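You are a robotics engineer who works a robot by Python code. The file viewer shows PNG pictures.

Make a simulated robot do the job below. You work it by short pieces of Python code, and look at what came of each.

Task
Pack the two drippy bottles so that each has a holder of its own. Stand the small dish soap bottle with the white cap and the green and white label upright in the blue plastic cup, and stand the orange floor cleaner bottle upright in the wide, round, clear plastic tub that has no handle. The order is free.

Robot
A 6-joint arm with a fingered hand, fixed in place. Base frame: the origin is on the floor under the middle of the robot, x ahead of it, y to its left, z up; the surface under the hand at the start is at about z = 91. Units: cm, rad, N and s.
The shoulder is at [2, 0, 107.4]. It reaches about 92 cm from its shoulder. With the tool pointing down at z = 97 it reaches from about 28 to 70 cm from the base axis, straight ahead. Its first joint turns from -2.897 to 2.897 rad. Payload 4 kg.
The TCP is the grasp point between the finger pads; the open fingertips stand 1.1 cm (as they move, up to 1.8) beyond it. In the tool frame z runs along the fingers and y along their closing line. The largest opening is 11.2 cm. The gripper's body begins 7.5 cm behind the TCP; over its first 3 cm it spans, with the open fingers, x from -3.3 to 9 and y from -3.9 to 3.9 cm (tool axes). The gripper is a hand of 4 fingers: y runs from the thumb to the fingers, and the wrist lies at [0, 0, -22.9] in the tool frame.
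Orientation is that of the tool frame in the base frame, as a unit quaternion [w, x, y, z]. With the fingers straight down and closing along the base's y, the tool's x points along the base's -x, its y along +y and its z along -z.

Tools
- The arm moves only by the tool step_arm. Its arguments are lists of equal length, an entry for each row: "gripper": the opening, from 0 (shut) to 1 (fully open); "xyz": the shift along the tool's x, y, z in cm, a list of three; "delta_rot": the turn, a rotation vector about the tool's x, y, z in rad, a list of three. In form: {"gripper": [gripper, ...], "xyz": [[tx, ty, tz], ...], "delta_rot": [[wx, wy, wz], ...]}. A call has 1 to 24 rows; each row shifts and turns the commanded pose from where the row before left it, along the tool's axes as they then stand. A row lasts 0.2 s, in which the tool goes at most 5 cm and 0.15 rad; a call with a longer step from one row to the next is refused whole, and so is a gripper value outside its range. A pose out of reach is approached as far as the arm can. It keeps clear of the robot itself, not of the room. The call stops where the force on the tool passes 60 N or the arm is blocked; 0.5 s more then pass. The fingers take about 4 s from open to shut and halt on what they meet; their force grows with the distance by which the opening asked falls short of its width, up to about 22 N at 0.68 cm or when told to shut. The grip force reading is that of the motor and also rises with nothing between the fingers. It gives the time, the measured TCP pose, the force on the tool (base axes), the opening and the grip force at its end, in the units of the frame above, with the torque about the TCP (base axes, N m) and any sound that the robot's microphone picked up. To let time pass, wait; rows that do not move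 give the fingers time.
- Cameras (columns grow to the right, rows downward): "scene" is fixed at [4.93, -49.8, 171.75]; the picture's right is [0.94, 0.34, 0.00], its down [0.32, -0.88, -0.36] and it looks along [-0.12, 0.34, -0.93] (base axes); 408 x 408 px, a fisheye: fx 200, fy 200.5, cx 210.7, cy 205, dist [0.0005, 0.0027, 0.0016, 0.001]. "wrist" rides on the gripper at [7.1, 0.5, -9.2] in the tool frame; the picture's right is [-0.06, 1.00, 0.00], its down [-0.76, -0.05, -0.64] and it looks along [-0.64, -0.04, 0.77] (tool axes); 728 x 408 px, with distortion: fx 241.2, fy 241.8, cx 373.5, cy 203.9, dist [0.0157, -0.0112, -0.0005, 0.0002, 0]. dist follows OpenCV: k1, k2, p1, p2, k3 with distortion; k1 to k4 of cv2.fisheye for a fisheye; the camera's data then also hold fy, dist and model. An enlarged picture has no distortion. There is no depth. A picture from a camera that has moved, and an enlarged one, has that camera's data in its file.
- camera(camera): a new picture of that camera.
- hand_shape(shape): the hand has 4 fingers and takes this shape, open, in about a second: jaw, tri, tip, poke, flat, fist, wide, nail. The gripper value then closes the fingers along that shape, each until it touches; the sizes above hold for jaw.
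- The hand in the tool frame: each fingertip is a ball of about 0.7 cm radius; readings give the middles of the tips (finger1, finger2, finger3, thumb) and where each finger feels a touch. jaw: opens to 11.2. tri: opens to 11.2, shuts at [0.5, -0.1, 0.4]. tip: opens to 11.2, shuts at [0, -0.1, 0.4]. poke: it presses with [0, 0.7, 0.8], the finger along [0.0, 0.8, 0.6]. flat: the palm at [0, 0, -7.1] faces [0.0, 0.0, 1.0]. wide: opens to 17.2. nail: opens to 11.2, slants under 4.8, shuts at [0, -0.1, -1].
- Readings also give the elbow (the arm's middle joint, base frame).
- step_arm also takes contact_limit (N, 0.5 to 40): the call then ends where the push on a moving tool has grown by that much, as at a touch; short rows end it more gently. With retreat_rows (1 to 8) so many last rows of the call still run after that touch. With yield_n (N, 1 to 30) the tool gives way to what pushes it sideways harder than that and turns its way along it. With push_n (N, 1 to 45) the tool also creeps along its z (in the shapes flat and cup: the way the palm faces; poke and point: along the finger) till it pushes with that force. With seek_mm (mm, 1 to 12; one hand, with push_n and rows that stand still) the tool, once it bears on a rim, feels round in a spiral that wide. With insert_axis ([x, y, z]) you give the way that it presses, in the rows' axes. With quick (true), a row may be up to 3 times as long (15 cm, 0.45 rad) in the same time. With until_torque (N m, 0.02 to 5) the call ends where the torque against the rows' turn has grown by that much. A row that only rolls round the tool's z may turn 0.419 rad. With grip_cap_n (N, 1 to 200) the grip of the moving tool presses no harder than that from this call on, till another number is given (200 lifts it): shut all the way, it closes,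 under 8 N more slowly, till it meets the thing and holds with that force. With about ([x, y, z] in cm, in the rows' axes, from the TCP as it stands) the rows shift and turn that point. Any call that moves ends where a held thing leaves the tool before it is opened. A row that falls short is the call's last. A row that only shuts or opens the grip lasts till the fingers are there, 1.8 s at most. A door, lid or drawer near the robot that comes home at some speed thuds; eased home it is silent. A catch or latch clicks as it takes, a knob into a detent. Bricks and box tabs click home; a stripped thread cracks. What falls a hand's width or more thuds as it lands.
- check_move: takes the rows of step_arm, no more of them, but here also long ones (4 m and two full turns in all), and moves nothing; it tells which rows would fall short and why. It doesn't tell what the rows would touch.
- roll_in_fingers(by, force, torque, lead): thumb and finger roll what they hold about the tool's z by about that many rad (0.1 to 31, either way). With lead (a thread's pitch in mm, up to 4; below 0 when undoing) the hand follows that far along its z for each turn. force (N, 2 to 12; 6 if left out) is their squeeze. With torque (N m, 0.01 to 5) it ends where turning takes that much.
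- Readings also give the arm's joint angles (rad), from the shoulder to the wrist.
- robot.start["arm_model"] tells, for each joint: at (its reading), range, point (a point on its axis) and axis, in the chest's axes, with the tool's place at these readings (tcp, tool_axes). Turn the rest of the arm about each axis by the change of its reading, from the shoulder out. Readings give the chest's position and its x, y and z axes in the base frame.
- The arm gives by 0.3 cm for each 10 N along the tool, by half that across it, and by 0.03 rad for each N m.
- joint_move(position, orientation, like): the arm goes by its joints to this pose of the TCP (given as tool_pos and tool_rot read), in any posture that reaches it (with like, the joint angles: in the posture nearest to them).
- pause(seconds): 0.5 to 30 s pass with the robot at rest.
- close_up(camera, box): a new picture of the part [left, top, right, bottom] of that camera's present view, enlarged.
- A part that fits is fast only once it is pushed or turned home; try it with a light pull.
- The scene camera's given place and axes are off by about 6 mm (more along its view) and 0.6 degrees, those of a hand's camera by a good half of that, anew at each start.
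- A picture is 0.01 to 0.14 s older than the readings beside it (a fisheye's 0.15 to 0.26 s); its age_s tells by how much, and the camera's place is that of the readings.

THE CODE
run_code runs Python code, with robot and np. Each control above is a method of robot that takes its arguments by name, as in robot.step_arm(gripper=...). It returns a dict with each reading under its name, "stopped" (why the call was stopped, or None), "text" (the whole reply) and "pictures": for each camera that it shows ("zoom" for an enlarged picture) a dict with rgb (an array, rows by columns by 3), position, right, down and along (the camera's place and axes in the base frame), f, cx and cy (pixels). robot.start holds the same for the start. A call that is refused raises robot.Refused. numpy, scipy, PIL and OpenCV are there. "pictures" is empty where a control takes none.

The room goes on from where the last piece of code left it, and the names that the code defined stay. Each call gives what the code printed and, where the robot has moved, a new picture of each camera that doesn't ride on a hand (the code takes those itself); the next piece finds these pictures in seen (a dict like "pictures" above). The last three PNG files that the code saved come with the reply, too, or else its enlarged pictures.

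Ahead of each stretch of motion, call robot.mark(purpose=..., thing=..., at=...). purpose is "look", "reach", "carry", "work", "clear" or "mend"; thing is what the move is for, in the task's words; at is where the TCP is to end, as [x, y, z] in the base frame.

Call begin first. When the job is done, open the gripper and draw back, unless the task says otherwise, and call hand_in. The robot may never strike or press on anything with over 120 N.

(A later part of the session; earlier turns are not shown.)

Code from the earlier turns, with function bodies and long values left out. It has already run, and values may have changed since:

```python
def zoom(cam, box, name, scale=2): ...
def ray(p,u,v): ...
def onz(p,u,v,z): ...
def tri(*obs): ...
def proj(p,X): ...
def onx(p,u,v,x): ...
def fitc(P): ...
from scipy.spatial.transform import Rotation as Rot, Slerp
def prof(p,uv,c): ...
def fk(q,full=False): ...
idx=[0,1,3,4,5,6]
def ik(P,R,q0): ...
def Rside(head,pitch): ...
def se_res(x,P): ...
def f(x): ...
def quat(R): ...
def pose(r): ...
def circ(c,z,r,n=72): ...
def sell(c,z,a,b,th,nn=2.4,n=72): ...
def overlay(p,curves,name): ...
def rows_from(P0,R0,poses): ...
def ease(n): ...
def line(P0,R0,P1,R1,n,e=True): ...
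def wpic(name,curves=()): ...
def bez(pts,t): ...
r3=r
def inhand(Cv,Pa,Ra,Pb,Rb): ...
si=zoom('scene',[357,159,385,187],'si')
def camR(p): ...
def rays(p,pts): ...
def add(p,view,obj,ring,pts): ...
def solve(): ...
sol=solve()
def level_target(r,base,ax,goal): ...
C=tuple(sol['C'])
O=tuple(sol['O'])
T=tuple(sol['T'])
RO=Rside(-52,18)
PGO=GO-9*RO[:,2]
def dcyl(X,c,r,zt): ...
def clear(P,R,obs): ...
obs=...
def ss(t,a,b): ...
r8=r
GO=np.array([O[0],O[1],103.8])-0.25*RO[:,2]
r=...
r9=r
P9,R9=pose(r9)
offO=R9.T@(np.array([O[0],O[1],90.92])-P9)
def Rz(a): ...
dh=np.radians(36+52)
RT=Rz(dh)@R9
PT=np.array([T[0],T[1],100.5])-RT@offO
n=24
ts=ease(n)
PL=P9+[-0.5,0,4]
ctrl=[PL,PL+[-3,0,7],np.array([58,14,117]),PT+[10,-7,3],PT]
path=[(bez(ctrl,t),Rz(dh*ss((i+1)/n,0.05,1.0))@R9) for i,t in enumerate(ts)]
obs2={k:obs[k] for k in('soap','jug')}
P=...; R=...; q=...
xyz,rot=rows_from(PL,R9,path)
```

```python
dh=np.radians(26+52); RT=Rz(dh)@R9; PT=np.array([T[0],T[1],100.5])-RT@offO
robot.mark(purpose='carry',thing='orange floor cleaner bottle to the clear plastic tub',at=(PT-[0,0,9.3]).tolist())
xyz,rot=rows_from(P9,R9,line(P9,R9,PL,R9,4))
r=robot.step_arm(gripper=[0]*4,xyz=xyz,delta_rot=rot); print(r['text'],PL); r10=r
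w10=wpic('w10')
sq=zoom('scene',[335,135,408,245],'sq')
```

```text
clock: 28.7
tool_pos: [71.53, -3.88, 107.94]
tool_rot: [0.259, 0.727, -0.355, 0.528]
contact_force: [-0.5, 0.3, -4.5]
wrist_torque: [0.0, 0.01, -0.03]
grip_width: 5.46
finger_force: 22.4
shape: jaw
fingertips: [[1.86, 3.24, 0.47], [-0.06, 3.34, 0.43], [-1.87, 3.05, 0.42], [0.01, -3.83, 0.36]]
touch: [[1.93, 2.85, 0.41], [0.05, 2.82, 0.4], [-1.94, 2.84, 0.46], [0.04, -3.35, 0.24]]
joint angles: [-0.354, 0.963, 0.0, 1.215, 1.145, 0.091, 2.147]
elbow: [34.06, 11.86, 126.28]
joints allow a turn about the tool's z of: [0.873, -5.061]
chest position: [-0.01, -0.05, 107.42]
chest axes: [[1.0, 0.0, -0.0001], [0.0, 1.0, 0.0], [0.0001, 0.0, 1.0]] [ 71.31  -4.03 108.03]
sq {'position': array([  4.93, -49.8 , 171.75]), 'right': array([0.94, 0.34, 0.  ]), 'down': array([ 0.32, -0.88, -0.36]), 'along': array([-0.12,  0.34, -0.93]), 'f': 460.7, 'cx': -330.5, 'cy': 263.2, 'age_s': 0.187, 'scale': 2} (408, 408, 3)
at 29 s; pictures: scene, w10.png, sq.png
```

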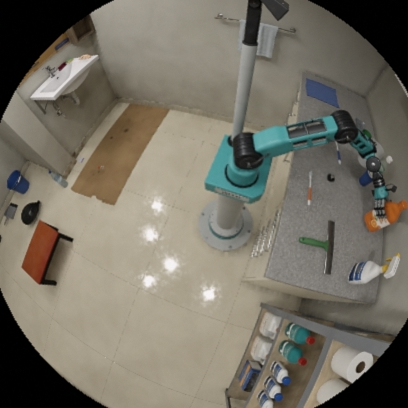

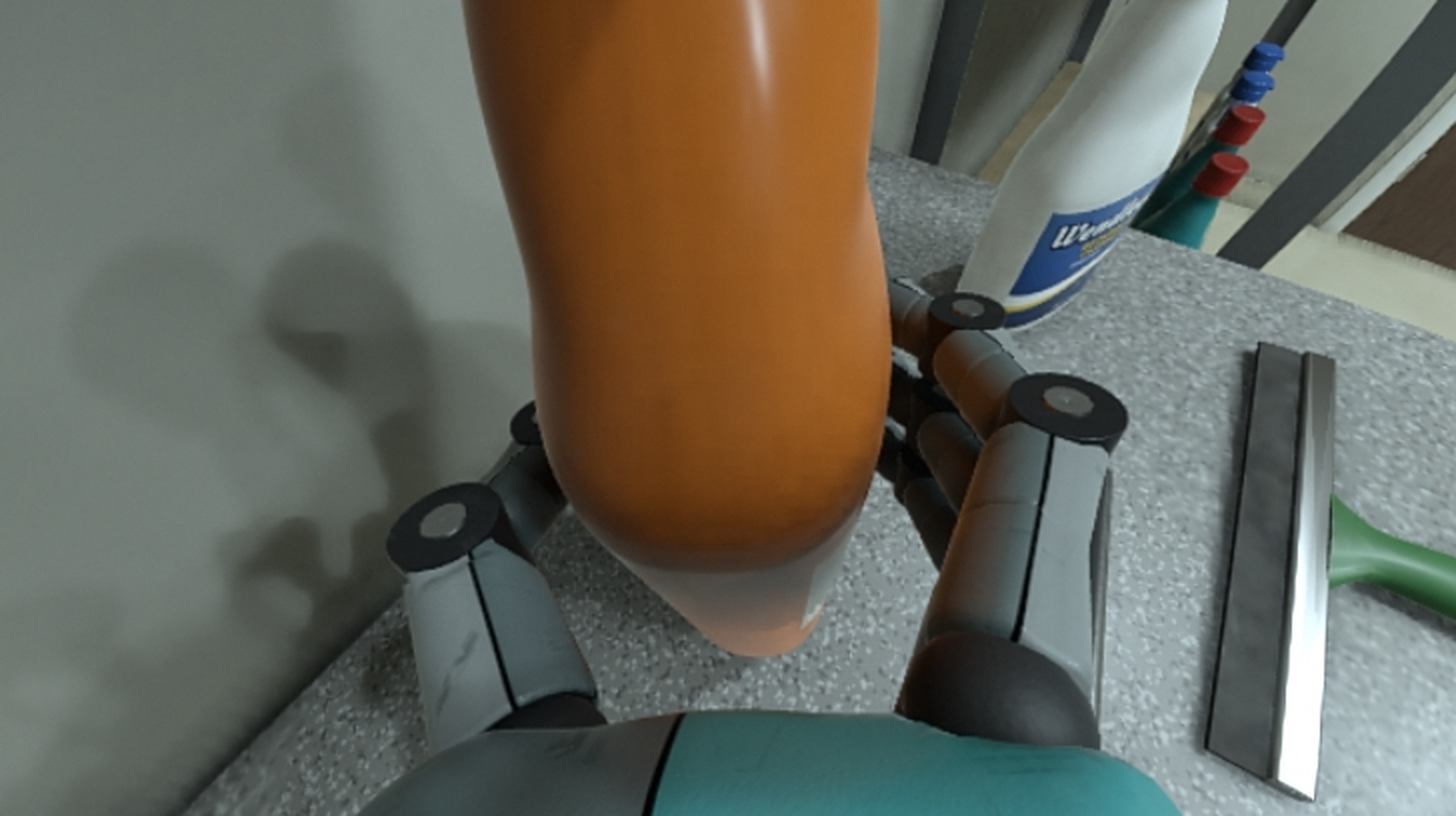

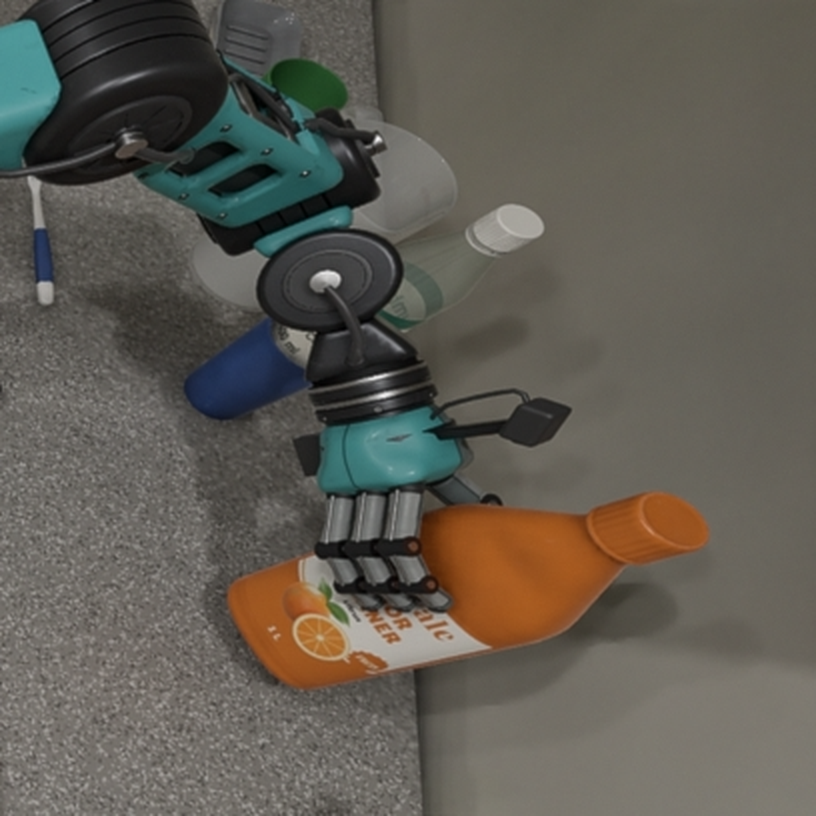

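```python
n=24; ts=ease(n)
ctrl=[PL,PL+[-4,0,7],np.array([56,13,117]),PT+[9,-8,3],PT]
path=[(bez(ctrl,t),Rz(dh*ss((i+1)/n,0.05,1.0))@R9) for i,t in enumerate(ts)]
print(min(clear(P,R,obs2)['soap'] for P,R in path),min(np.linalg.norm((P+R@offO)[:2]-C) for P,R in path))
xyz,rot=rows_from(PL,R9,path)
ck=robot.check_move(gripper=[0]*n,xyz=xyz,delta_rot=rot)['text']; print(ck)
if 'every row is in reach' in ck:
    r=robot.step_arm(gripper=[0]*n,xyz=xyz,delta_rot=rot); print(r['text'],PT,quat(RT)); r11=r
    P,R=pose(r11); print('base',P+R@offO)
    w11=wpic('w11',[circ(T,98.05,7.41),circ(T,91.1,5.59),inhand(sell(O,91.3,5,3.09,-0.98),P9,R9,P,R)])
    sr=zoom('scene',[290,85,370,165],'sr')
```

```text
5.1 15.85944363889512
every row is in reach
fingertips at the last pose, as now bent (base frame): [[38.7, 35.4, 115.3], [38.2, 35.1, 113.5], [37.7, 34.9, 111.7], [35.0, 41.4, 113.5]]
clock: 33.9
tool_pos: [36.51, 37.85, 113.63]
tool_rot: [-0.134, 0.788, 0.184, 0.572]
contact_force: [0.3, -0.2, -4.7]
wrist_torque: [0.0, 0.03, -0.03]
grip_width: 5.46
finger_force: 21.6
shape: jaw
fingertips: [[1.86, 3.24, 0.47], [-0.06, 3.34, 0.43], [-1.87, 3.05, 0.42], [0.01, -3.83, 0.36]]
touch: [[1.92, 2.8, 0.45], [-0.01, 2.82, 0.42], [-1.91, 2.79, 0.47], [-0.01, -3.22, 0.26]]
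joint angles: [-1.274, 0.316, 0.0, 2.347, 0.88, -0.449, 2.374]
elbow: [6.35, 14.91, 143.22]
joints allow a turn about the tool's z of: [0.524, -5.236]
chest position: [-0.01, -0.04, 107.42]
chest axes: [[1.0, 0.0, -0.0001], [0.0, 1.0, -0.0001], [0.0001, 0.0001, 1.0]] [ 36.57  38.1  113.61] [-0.13092640992104618, 0.7885777525585662, 0.18074986717324676, 0.5730033934207723]
base [ 36.67  38.16 100.52]
sr {'position': array([  4.93, -49.8 , 171.75]), 'right': array([0.94, 0.34, 0.  ]), 'down': array([ 0.32, -0.88, -0.36]), 'along': array([-0.12,  0.34, -0.93]), 'f': 512.7, 'cx': -217.8, 'cy': 493.6, 'age_s': 0.178, 'scale': 2} (408, 408, 3)
at 34 s; pictures: scene, w11.png, sr.png
```

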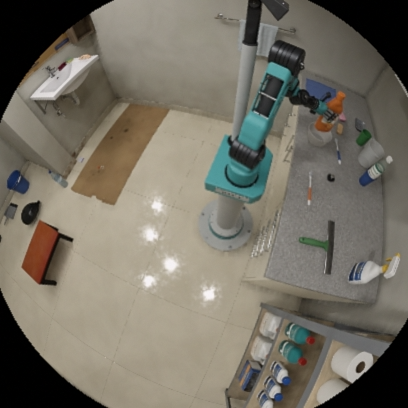

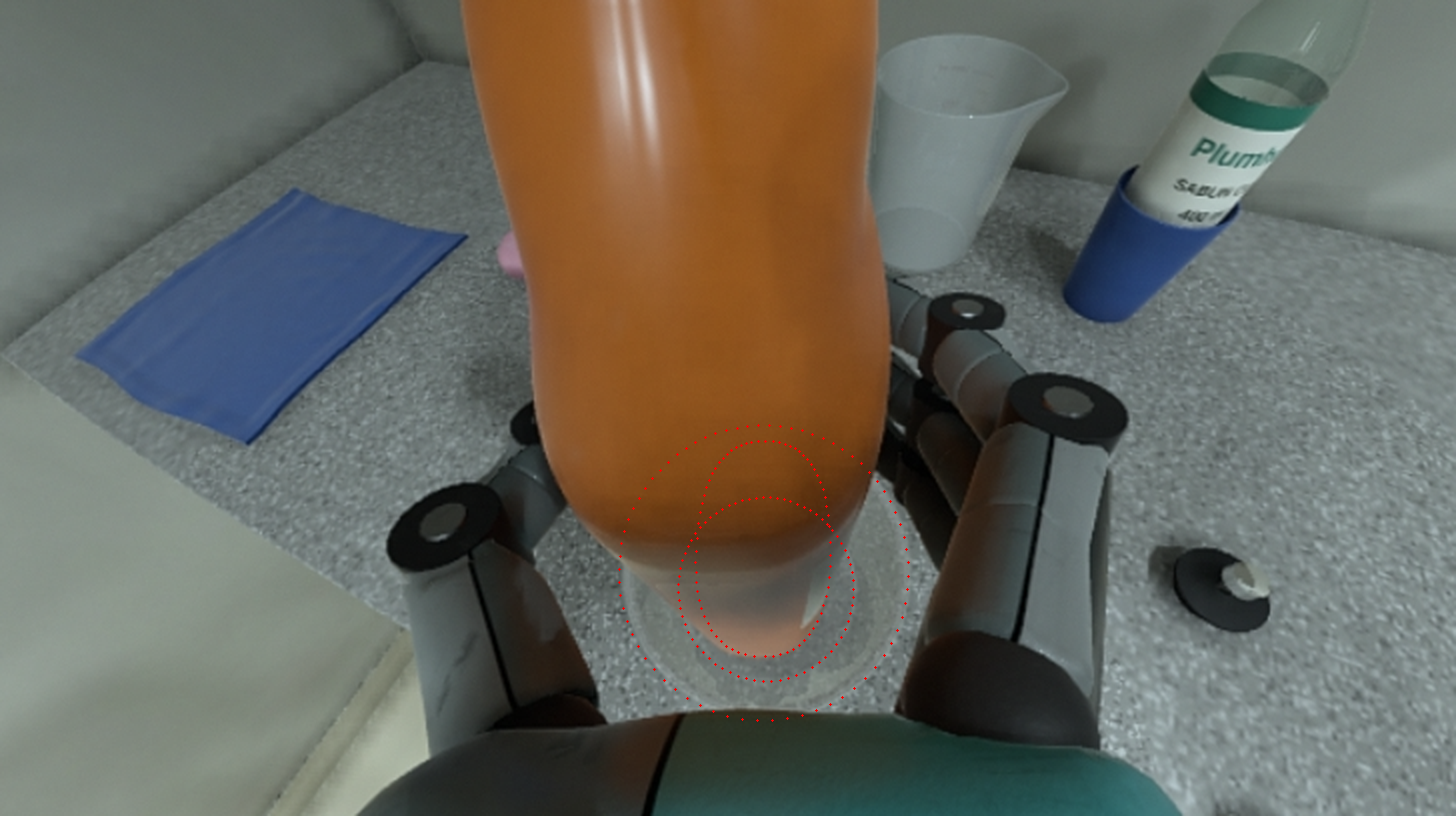

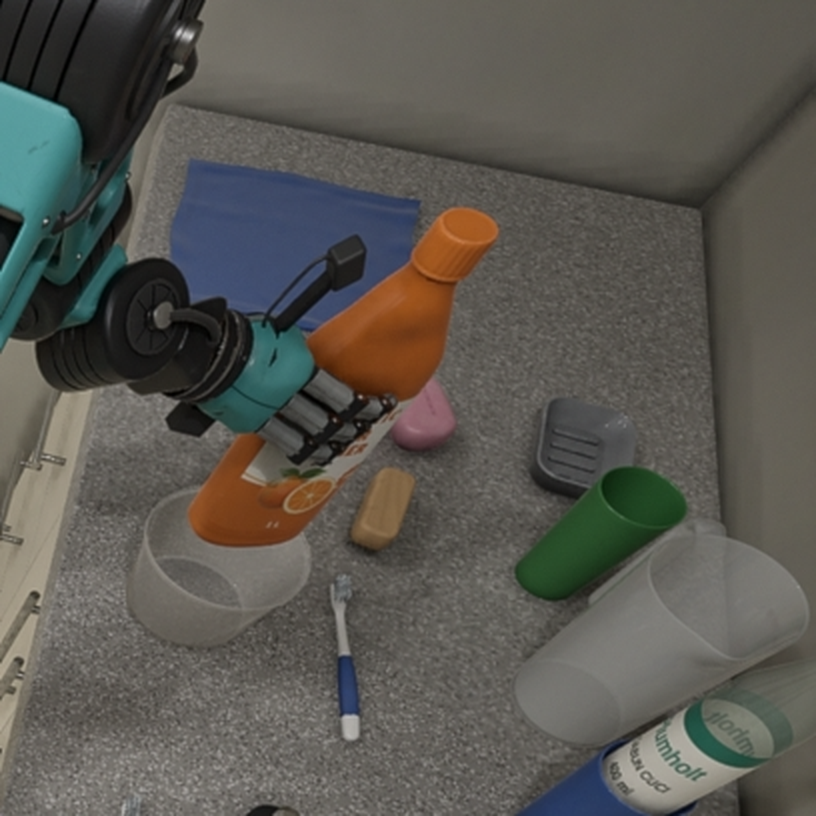

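```python
def corr(p,e):
    p=dict(p); Rc=camR(p); p['position']=np.array(p['position'])+Rc@e[:3]; Q=Rot.from_rotvec(Rc@e[3:])
    for k in('right','down','along'): p[k]=Q.apply(np.array(p[k]))
    return p
def intool(p,r):
    P,R=pose(r); p=dict(p); p['position']=R.T@(np.array(p['position'])-P)
    for k in('right','down','along'): p[k]=R.T@np.array(p[k])
    return p
e=sol['sc']
X=tri((intool(corr(sr,e),r11),182,428),(intool(corr(sq,e),r10),299,457),(intool(corr(si,e),r3),470,145)); print(X)
P,R=pose(r11); Xw=P+R@X[0]-[0,0,9.4]; print(Xw,np.linalg.norm(Xw[:2]-T))
cur=[circ(T,98.05,7.41),circ(T,91.1,5.59),inhand(sell(O,91.3,5,3.09,-0.98),P9,R9,P,R),inhand(circ(O,116.05,1.91),P9,R9,P,R)]
wn=zoom('wrist',[300,240,470,360],'wn'); overlay(corr(wn,sol['wm']),cur[:3],'wn')
st=zoom('scene',[298,88,358,150],'st'); overlay(corr(st,e),cur,'st')
```

```text
(array([ -5.42,   0.18, -10.57]), [0.38, 0.34, 0.1])
[ 26.08  32.49 102.35] 12.2033153762966
wn {'position': array([ 30.66,  34.72, 123.17]), 'right': array([ 0.42, -0.91, -0.06]), 'down': array([-0.78, -0.33, -0.53]), 'along': array([ 0.46,  0.27, -0.85]), 'f': 826.6, 'cx': 324.7, 'cy': -123.3, 'age_s': 0.037, 'scale': 2} (409, 728, 3)
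st {'position': array([  4.93, -49.8 , 171.75]), 'right': array([0.94, 0.34, 0.  ]), 'down': array([ 0.32, -0.88, -0.36]), 'along': array([-0.12,  0.34, -0.93]), 'f': 698.0, 'cx': -334.7, 'cy': 603.3, 'age_s': 0.178, 'scale': 2} (408, 408, 3)
at 34 s; pictures: wn.png, st.png
```

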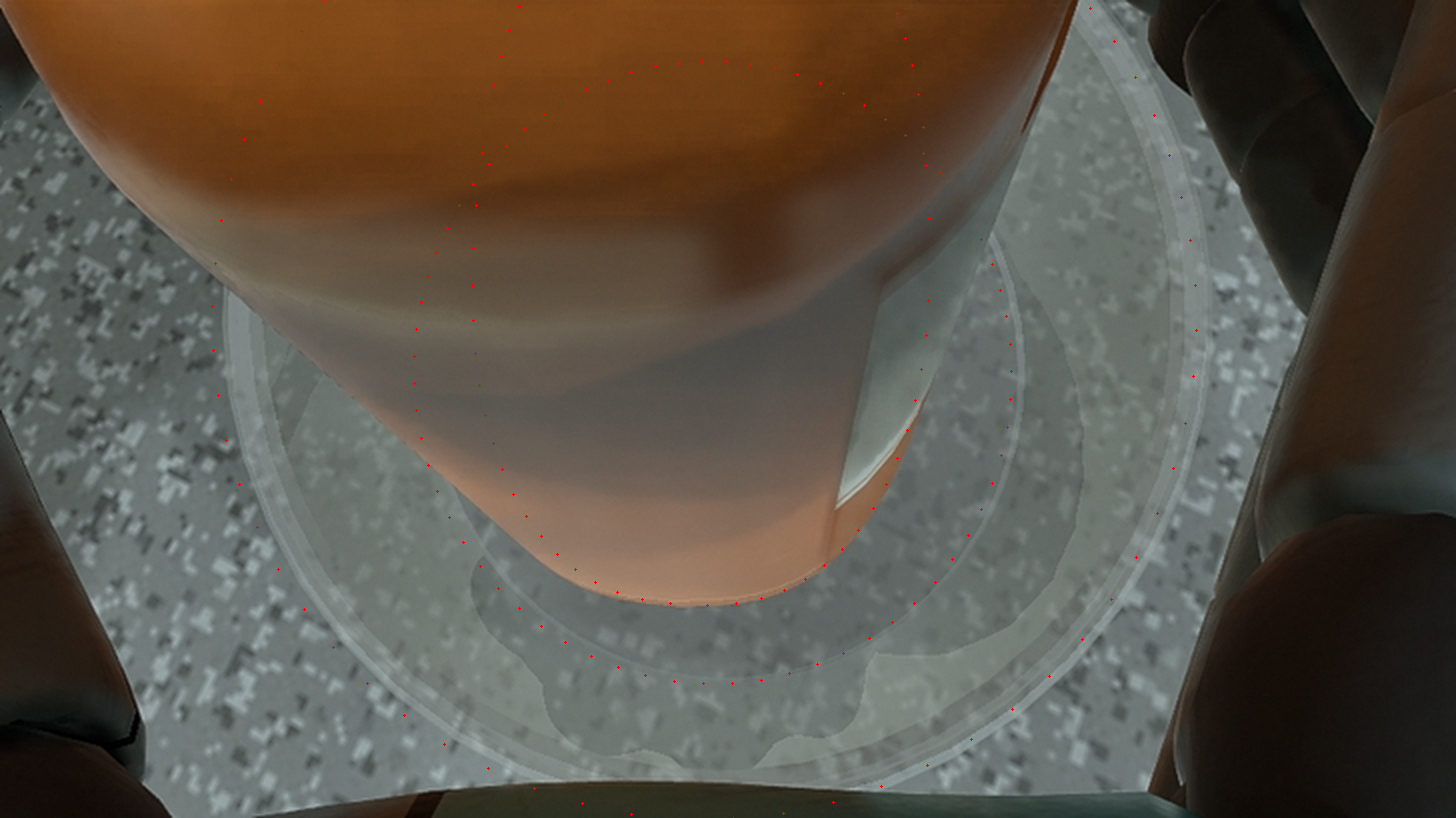

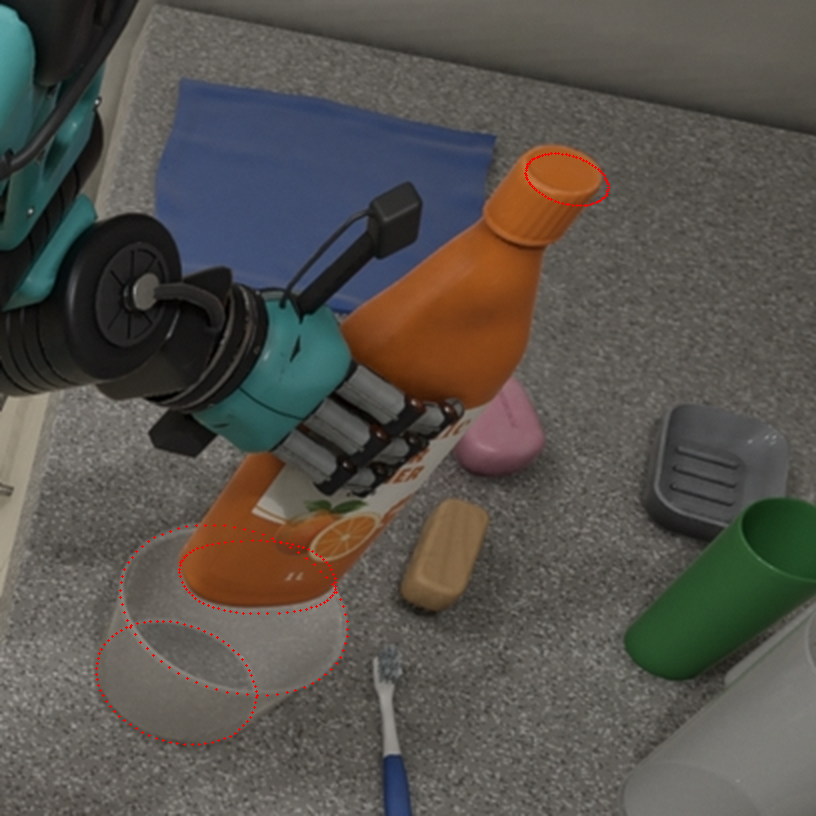

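```python
P,R=pose(r11)
poses=[(P+np.array([0.2,0.05,0])*min(1,(i+1)/8)+[0,0,-z],R) for i,z in enumerate(list(np.arange(0.5,8.6,0.5))+list(np.arange(8.8,10.7,0.3)))]
xyz,rot=rows_from(P,R,poses); print(len(xyz))
r=robot.step_arm(gripper=[0]*len(xyz),xyz=xyz,delta_rot=rot,contact_limit=5); print(r['text']); r12=r
P,R=pose(r12); print('base',P+R@offO)
wo=zoom('wrist',[270,220,500,365],'wo')
su=zoom('scene',[298,92,358,154],'su')
```

```text
24
clock: 38.7
tool_pos: [36.58, 37.82, 104.32]
tool_rot: [-0.133, 0.788, 0.182, 0.572]
contact_force: [-0.5, 0.3, -2.5]
wrist_torque: [-0.04, 0.01, 0.0]
grip_width: 5.46
finger_force: 22.0
shape: jaw
fingertips: [[1.86, 3.24, 0.47], [-0.06, 3.34, 0.43], [-1.87, 3.05, 0.42], [0.01, -3.83, 0.36]]
touch: [[1.9, 2.75, 0.43], [-0.03, 2.77, 0.36], [-1.9, 2.78, 0.48], [-0.02, -3.26, 0.29]]
joint angles: [-1.299, 0.618, 0.0, 2.445, 1.103, -0.651, 2.782]
elbow: [9.14, 24.54, 136.9]
joints allow a turn about the tool's z of: [0.175, -5.76]
chest position: [-0.02, -0.05, 107.42]
chest axes: [[1.0, 0.0, 0.0], [0.0, 1.0, 0.0], [0.0, 0.0, 1.0]]
stopped in row 22: the force on the tool changed by as much as was asked; the commanded pose now lies on the row's line, as far along as the tool got
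base [36.74 38.14 91.21]
wo {'position': array([ 30.85,  34.53, 113.98]), 'right': array([ 0.42, -0.9 , -0.06]), 'down': array([-0.78, -0.33, -0.53]), 'along': array([ 0.46,  0.27, -0.85]), 'f': 684.0, 'cx': 331.7, 'cy': -45.4, 'age_s': 0.036, 'scale': 2} (409, 728, 3)
su {'position': array([  4.93, -49.8 , 171.75]), 'right': array([0.94, 0.34, 0.  ]), 'down': array([ 0.32, -0.88, -0.36]), 'along': array([-0.12,  0.34, -0.93]), 'f': 711.3, 'cx': -339.7, 'cy': 588.8, 'age_s': 0.177, 'scale': 2} (408, 408, 3)
at 39 s; pictures: scene, wo.png, su.png
```

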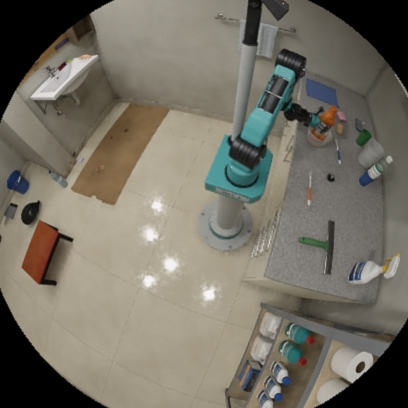

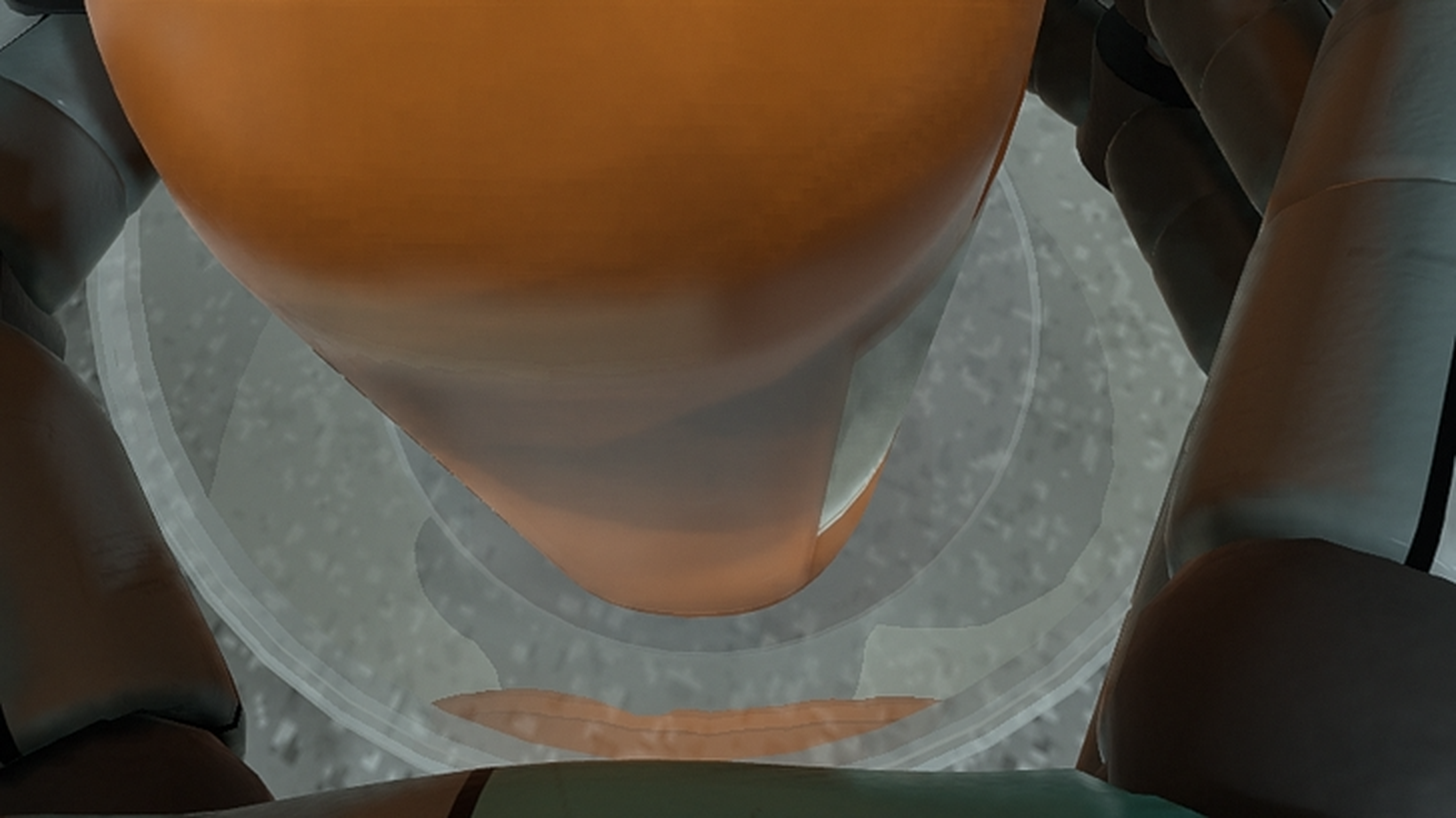

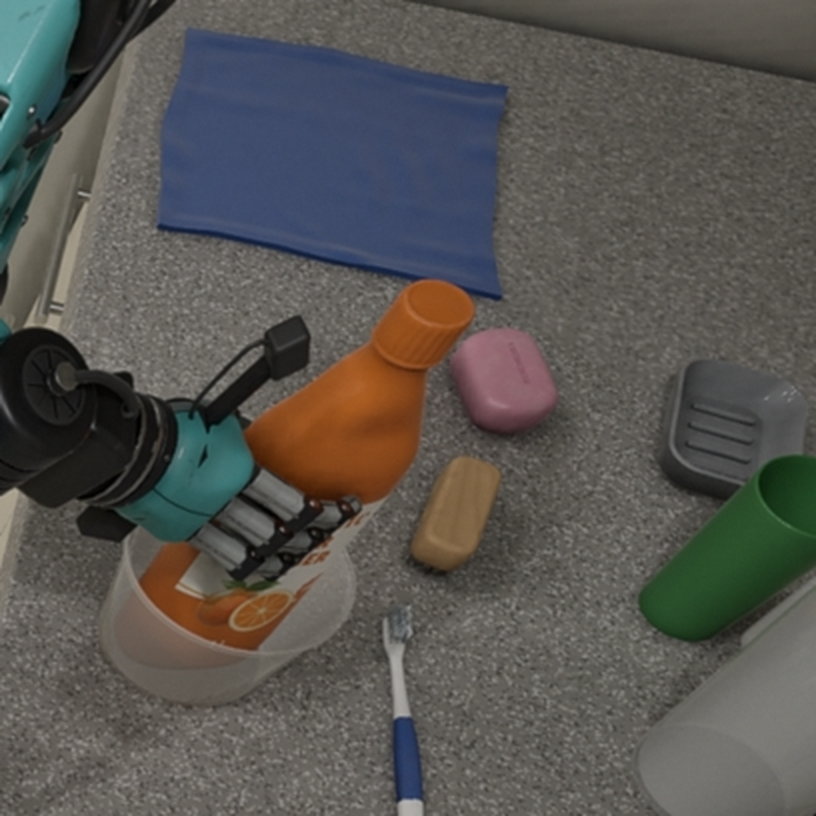

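```python
P12,R12=pose(r12); h=np.array([np.cos(np.radians(26)),np.sin(np.radians(26)),0])
PE=P12-11*h+[0,0,19]; RE=Rside(26,30)
robot.mark(purpose='clear',thing='orange floor cleaner bottle',at=PE.tolist())
r=robot.step_arm(gripper=[0.85],xyz=[[0,0,0]],delta_rot=[[0,0,0]]); print(r['text']); r13=r
P13,R13=pose(r13)
uT=np.array([np.cos(-0.98+dh),np.sin(-0.98+dh)]); B=(P12+R12@offO)[:2]
obs3={'orange':[(B+k*1.9*uT,3.15,109) for k in(-1,0,1)]+[(B+k*0.9*uT,2.8,112) for k in(-1,1)]+[(B,2.1,116.5)],'tub':[(T,7.5,98.1)]}
n=12; sl=Slerp([0,1],Rot.from_matrix([R13,RE]))
path=[(bez([P13,P13-6.5*h+[0,0,6.5],PE],t),sl(min(t,1)).as_matrix()) for t in ease(n)]
q=np.array(r13['joint angles'])
for P,R in path:
    q,e_=ik(P,R,q); print(P,q[idx],round(e_,2),clear(P,R,obs3))
xyz,rot=rows_from(P13,R13,path)
print(robot.check_move(gripper=[1]*n,xyz=xyz,delta_rot=rot)['text'])
w13=wpic('w13')
```

```text
clock: 40.5
tool_pos: [36.58, 37.82, 104.32]
tool_rot: [-0.133, 0.788, 0.182, 0.572]
contact_force: [0.2, 0.7, 0.3]
mean force: [0.13, -0.03, -0.62]
wrist_torque: [-0.01, 0.0, 0.0]
grip_width: 9.52
finger_force: 0.0
shape: jaw
fingertips: [[1.88, 5.42, 0.49], [0.01, 5.33, 0.52], [-2.03, 5.43, 0.55], [0.02, -5.62, 0.33]]
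joint angles: [-1.3, 0.618, 0.0, 2.445, 1.105, -0.651, 2.784]
elbow: [9.14, 24.54, 136.9]
joints allow a turn about the tool's z of: [0.175, -5.76]
chest position: [-0.02, -0.05, 107.42]
chest axes: [[1.0, 0.0, 0.0], [0.0, 1.0, 0.0], [0.0, 0.0, 1.0]]
[ 36.09  37.58 104.88] [-1.31  0.59  2.45  1.08 -0.63  2.76] 0.0 {'orange': 1.5, 'tub': 3.7}
[ 35.36  37.22 105.77] [-1.32  0.54  2.47  1.05 -0.6   2.72] 0.0 {'orange': 1.4, 'tub': 4.6}
[ 34.44  36.77 106.99] [-1.34  0.48  2.48  1.01 -0.55  2.67] 0.0 {'orange': 1.4, 'tub': 5.8}
[ 33.39  36.27 108.52] [-1.36  0.4   2.49  0.97 -0.48  2.6 ] 0.0 {'orange': 1.6, 'tub': 7.3}
[ 32.29  35.73 110.31] [-1.38  0.31  2.48  0.93 -0.4   2.53] 0.0 {'orange': 2.3, 'tub': 9.2}
[ 31.19  35.19 112.32] [-1.41  0.22  2.47  0.89 -0.3   2.45] 0.0 {'orange': 3.8, 'tub': 11.3}
[ 30.12  34.67 114.48] [-1.43  0.14  2.44  0.87 -0.2   2.37] 0.0 {'orange': 5.0, 'tub': 13.6}
[ 29.15  34.19 116.68] [-1.46  0.06  2.41  0.86 -0.09  2.29] 0.0 {'orange': 6.7, 'tub': 16.0}
[ 28.29  33.78 118.81] [-1.48 -0.    2.36  0.86  0.    2.22] 0.0 {'orange': 7.9, 'tub': 18.3}
[ 27.57  33.43 120.73] [-1.5  -0.05  2.32  0.87  0.09  2.16] 0.0 {'orange': 9.2, 'tub': 20.3}
[ 27.04  33.16 122.28] [-1.52 -0.08  2.28  0.88  0.16  2.12] 0.0 {'orange': 10.3, 'tub': 22.0}
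[ 26.69  33.   123.32] [-1.54 -0.1   2.25  0.89  0.2   2.08] 0.0 {'orange': 11.2, 'tub': 23.1}
every row is in reach
fingertips at the last pose, as now bent (base frame): [[30.3, 28.8, 124.7], [29.5, 28.4, 123.1], [28.6, 28.0, 121.4], [24.5, 38.2, 123.2]]
at 40 s; pictures: scene, w13.png
```

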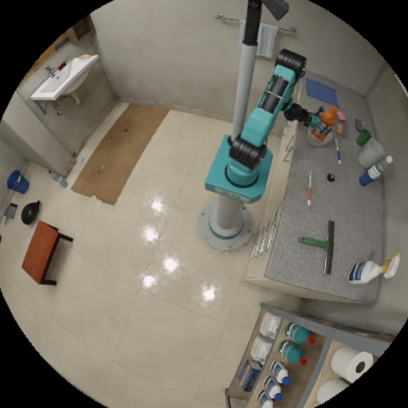

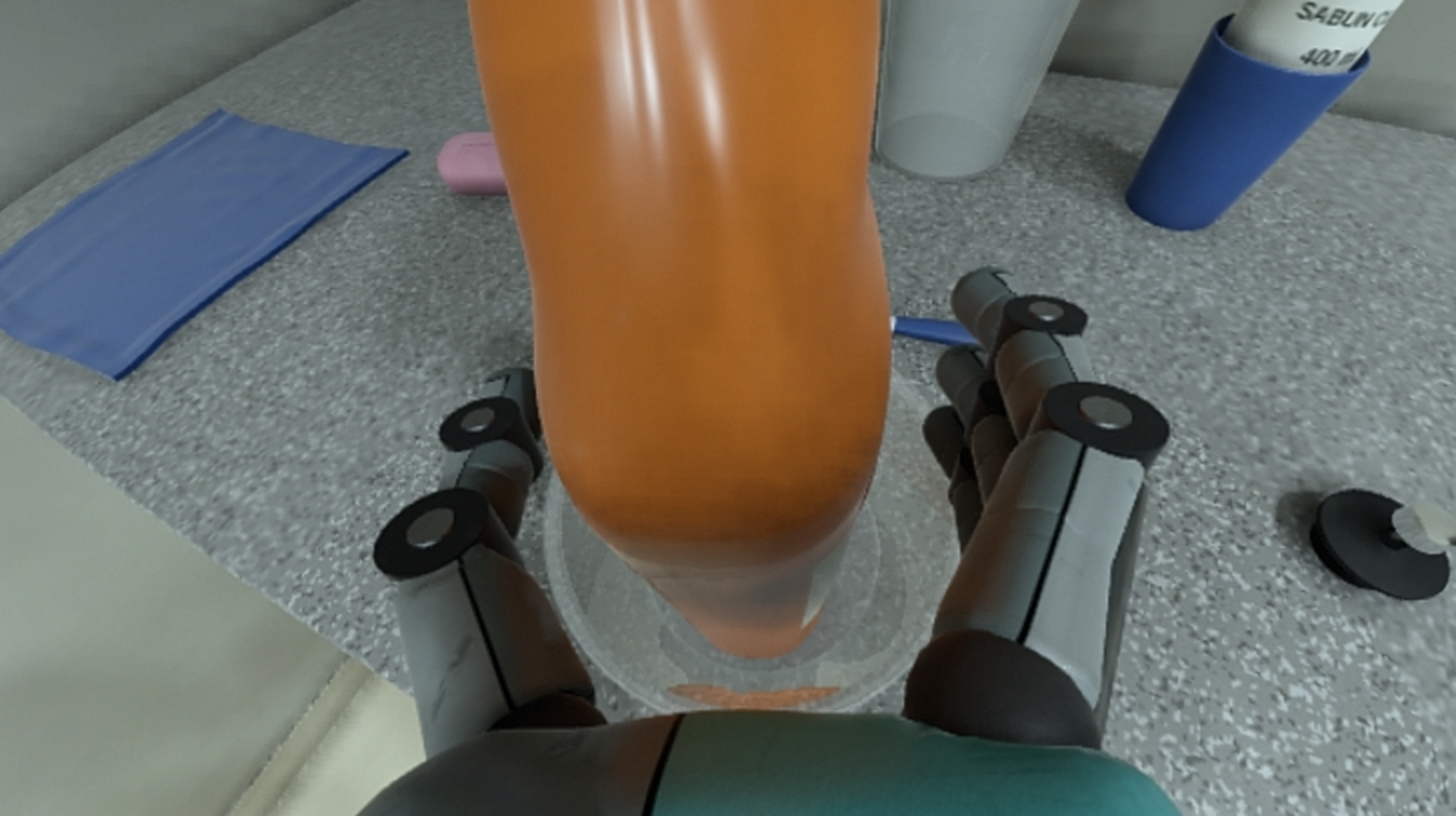

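```python
r=robot.step_arm(gripper=[0.9,0.95]+[1]*(n-2),xyz=xyz,delta_rot=rot); print(r['text']); r14=r
w14=wpic('w14')
sv=zoom('scene',[298,95,402,200],'sv')
overlay(corr(sv,sol['sc']),[circ(T,116.3,1.91),circ(C,116.35,1.54),circ(C,101,3.69),circ(T,98.05,7.41)],'sv')
```

```text
clock: 43.3
tool_pos: [26.76, 32.98, 123.2]
tool_rot: [-0.113, 0.844, 0.196, 0.487]
contact_force: [-0.7, 1.0, -0.3]
wrist_torque: [0.02, 0.0, -0.01]
grip_width: 11.21
finger_force: 0.2
shape: jaw
fingertips: [[1.96, 6.32, 0.47], [0.05, 6.26, 0.44], [-1.93, 6.37, 0.56], [-0.03, -6.32, 0.32]]
joint angles: [-1.536, -0.106, 0.0, 2.253, 0.892, 0.197, 2.084]
elbow: [2.09, -0.32, 146.56]
joints allow a turn about the tool's z of: [0.873, -5.061]
chest position: [-0.02, -0.05, 107.42]
chest axes: [[1.0, 0.0, 0.0], [0.0, 1.0, 0.0], [0.0, 0.0, 1.0]]
sv {'position': array([  4.93, -49.8 , 171.75]), 'right': array([0.94, 0.34, 0.  ]), 'down': array([ 0.32, -0.88, -0.36]), 'along': array([-0.12,  0.34, -0.93]), 'f': 338.0, 'cx': -157.8, 'cy': 370.4, 'age_s': 0.188, 'scale': 2} (408, 408, 3)
at 43 s; pictures: scene, w14.png, sv.png
```

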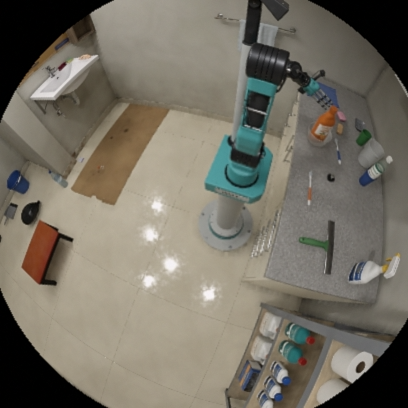

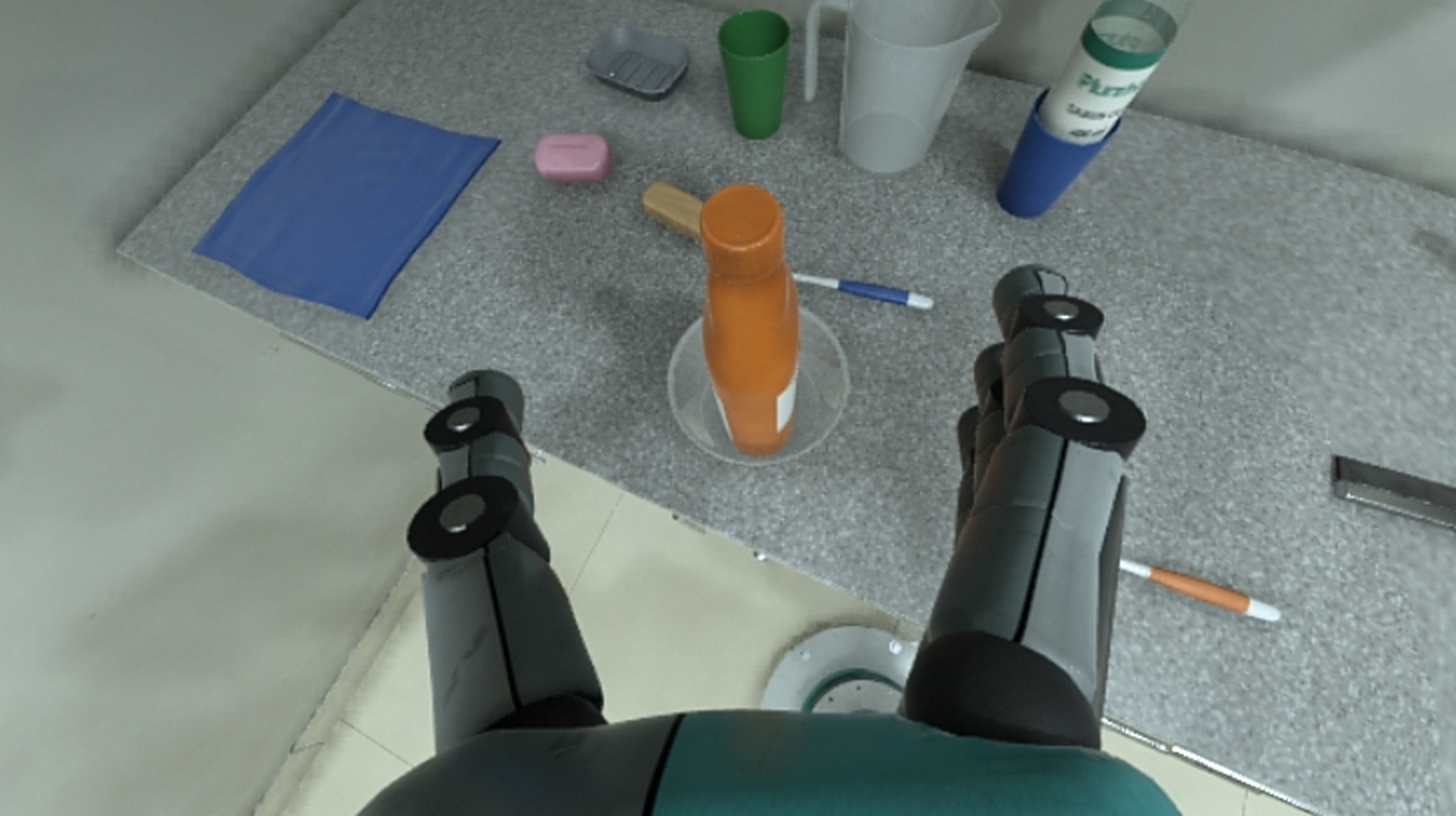

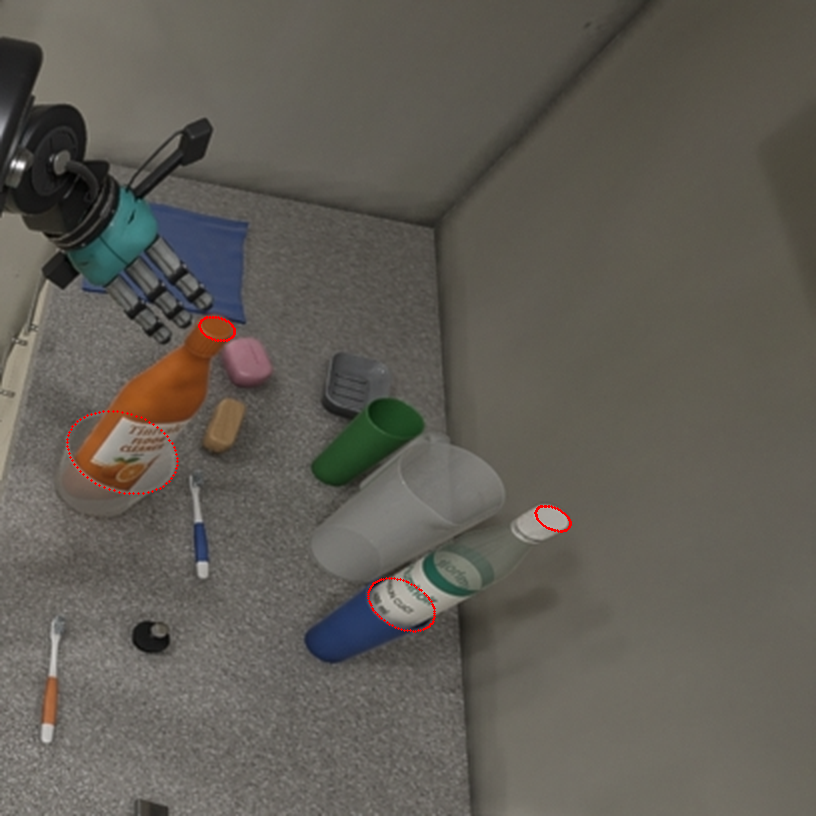

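Request:
hand_in()

```text
Handed in.
```

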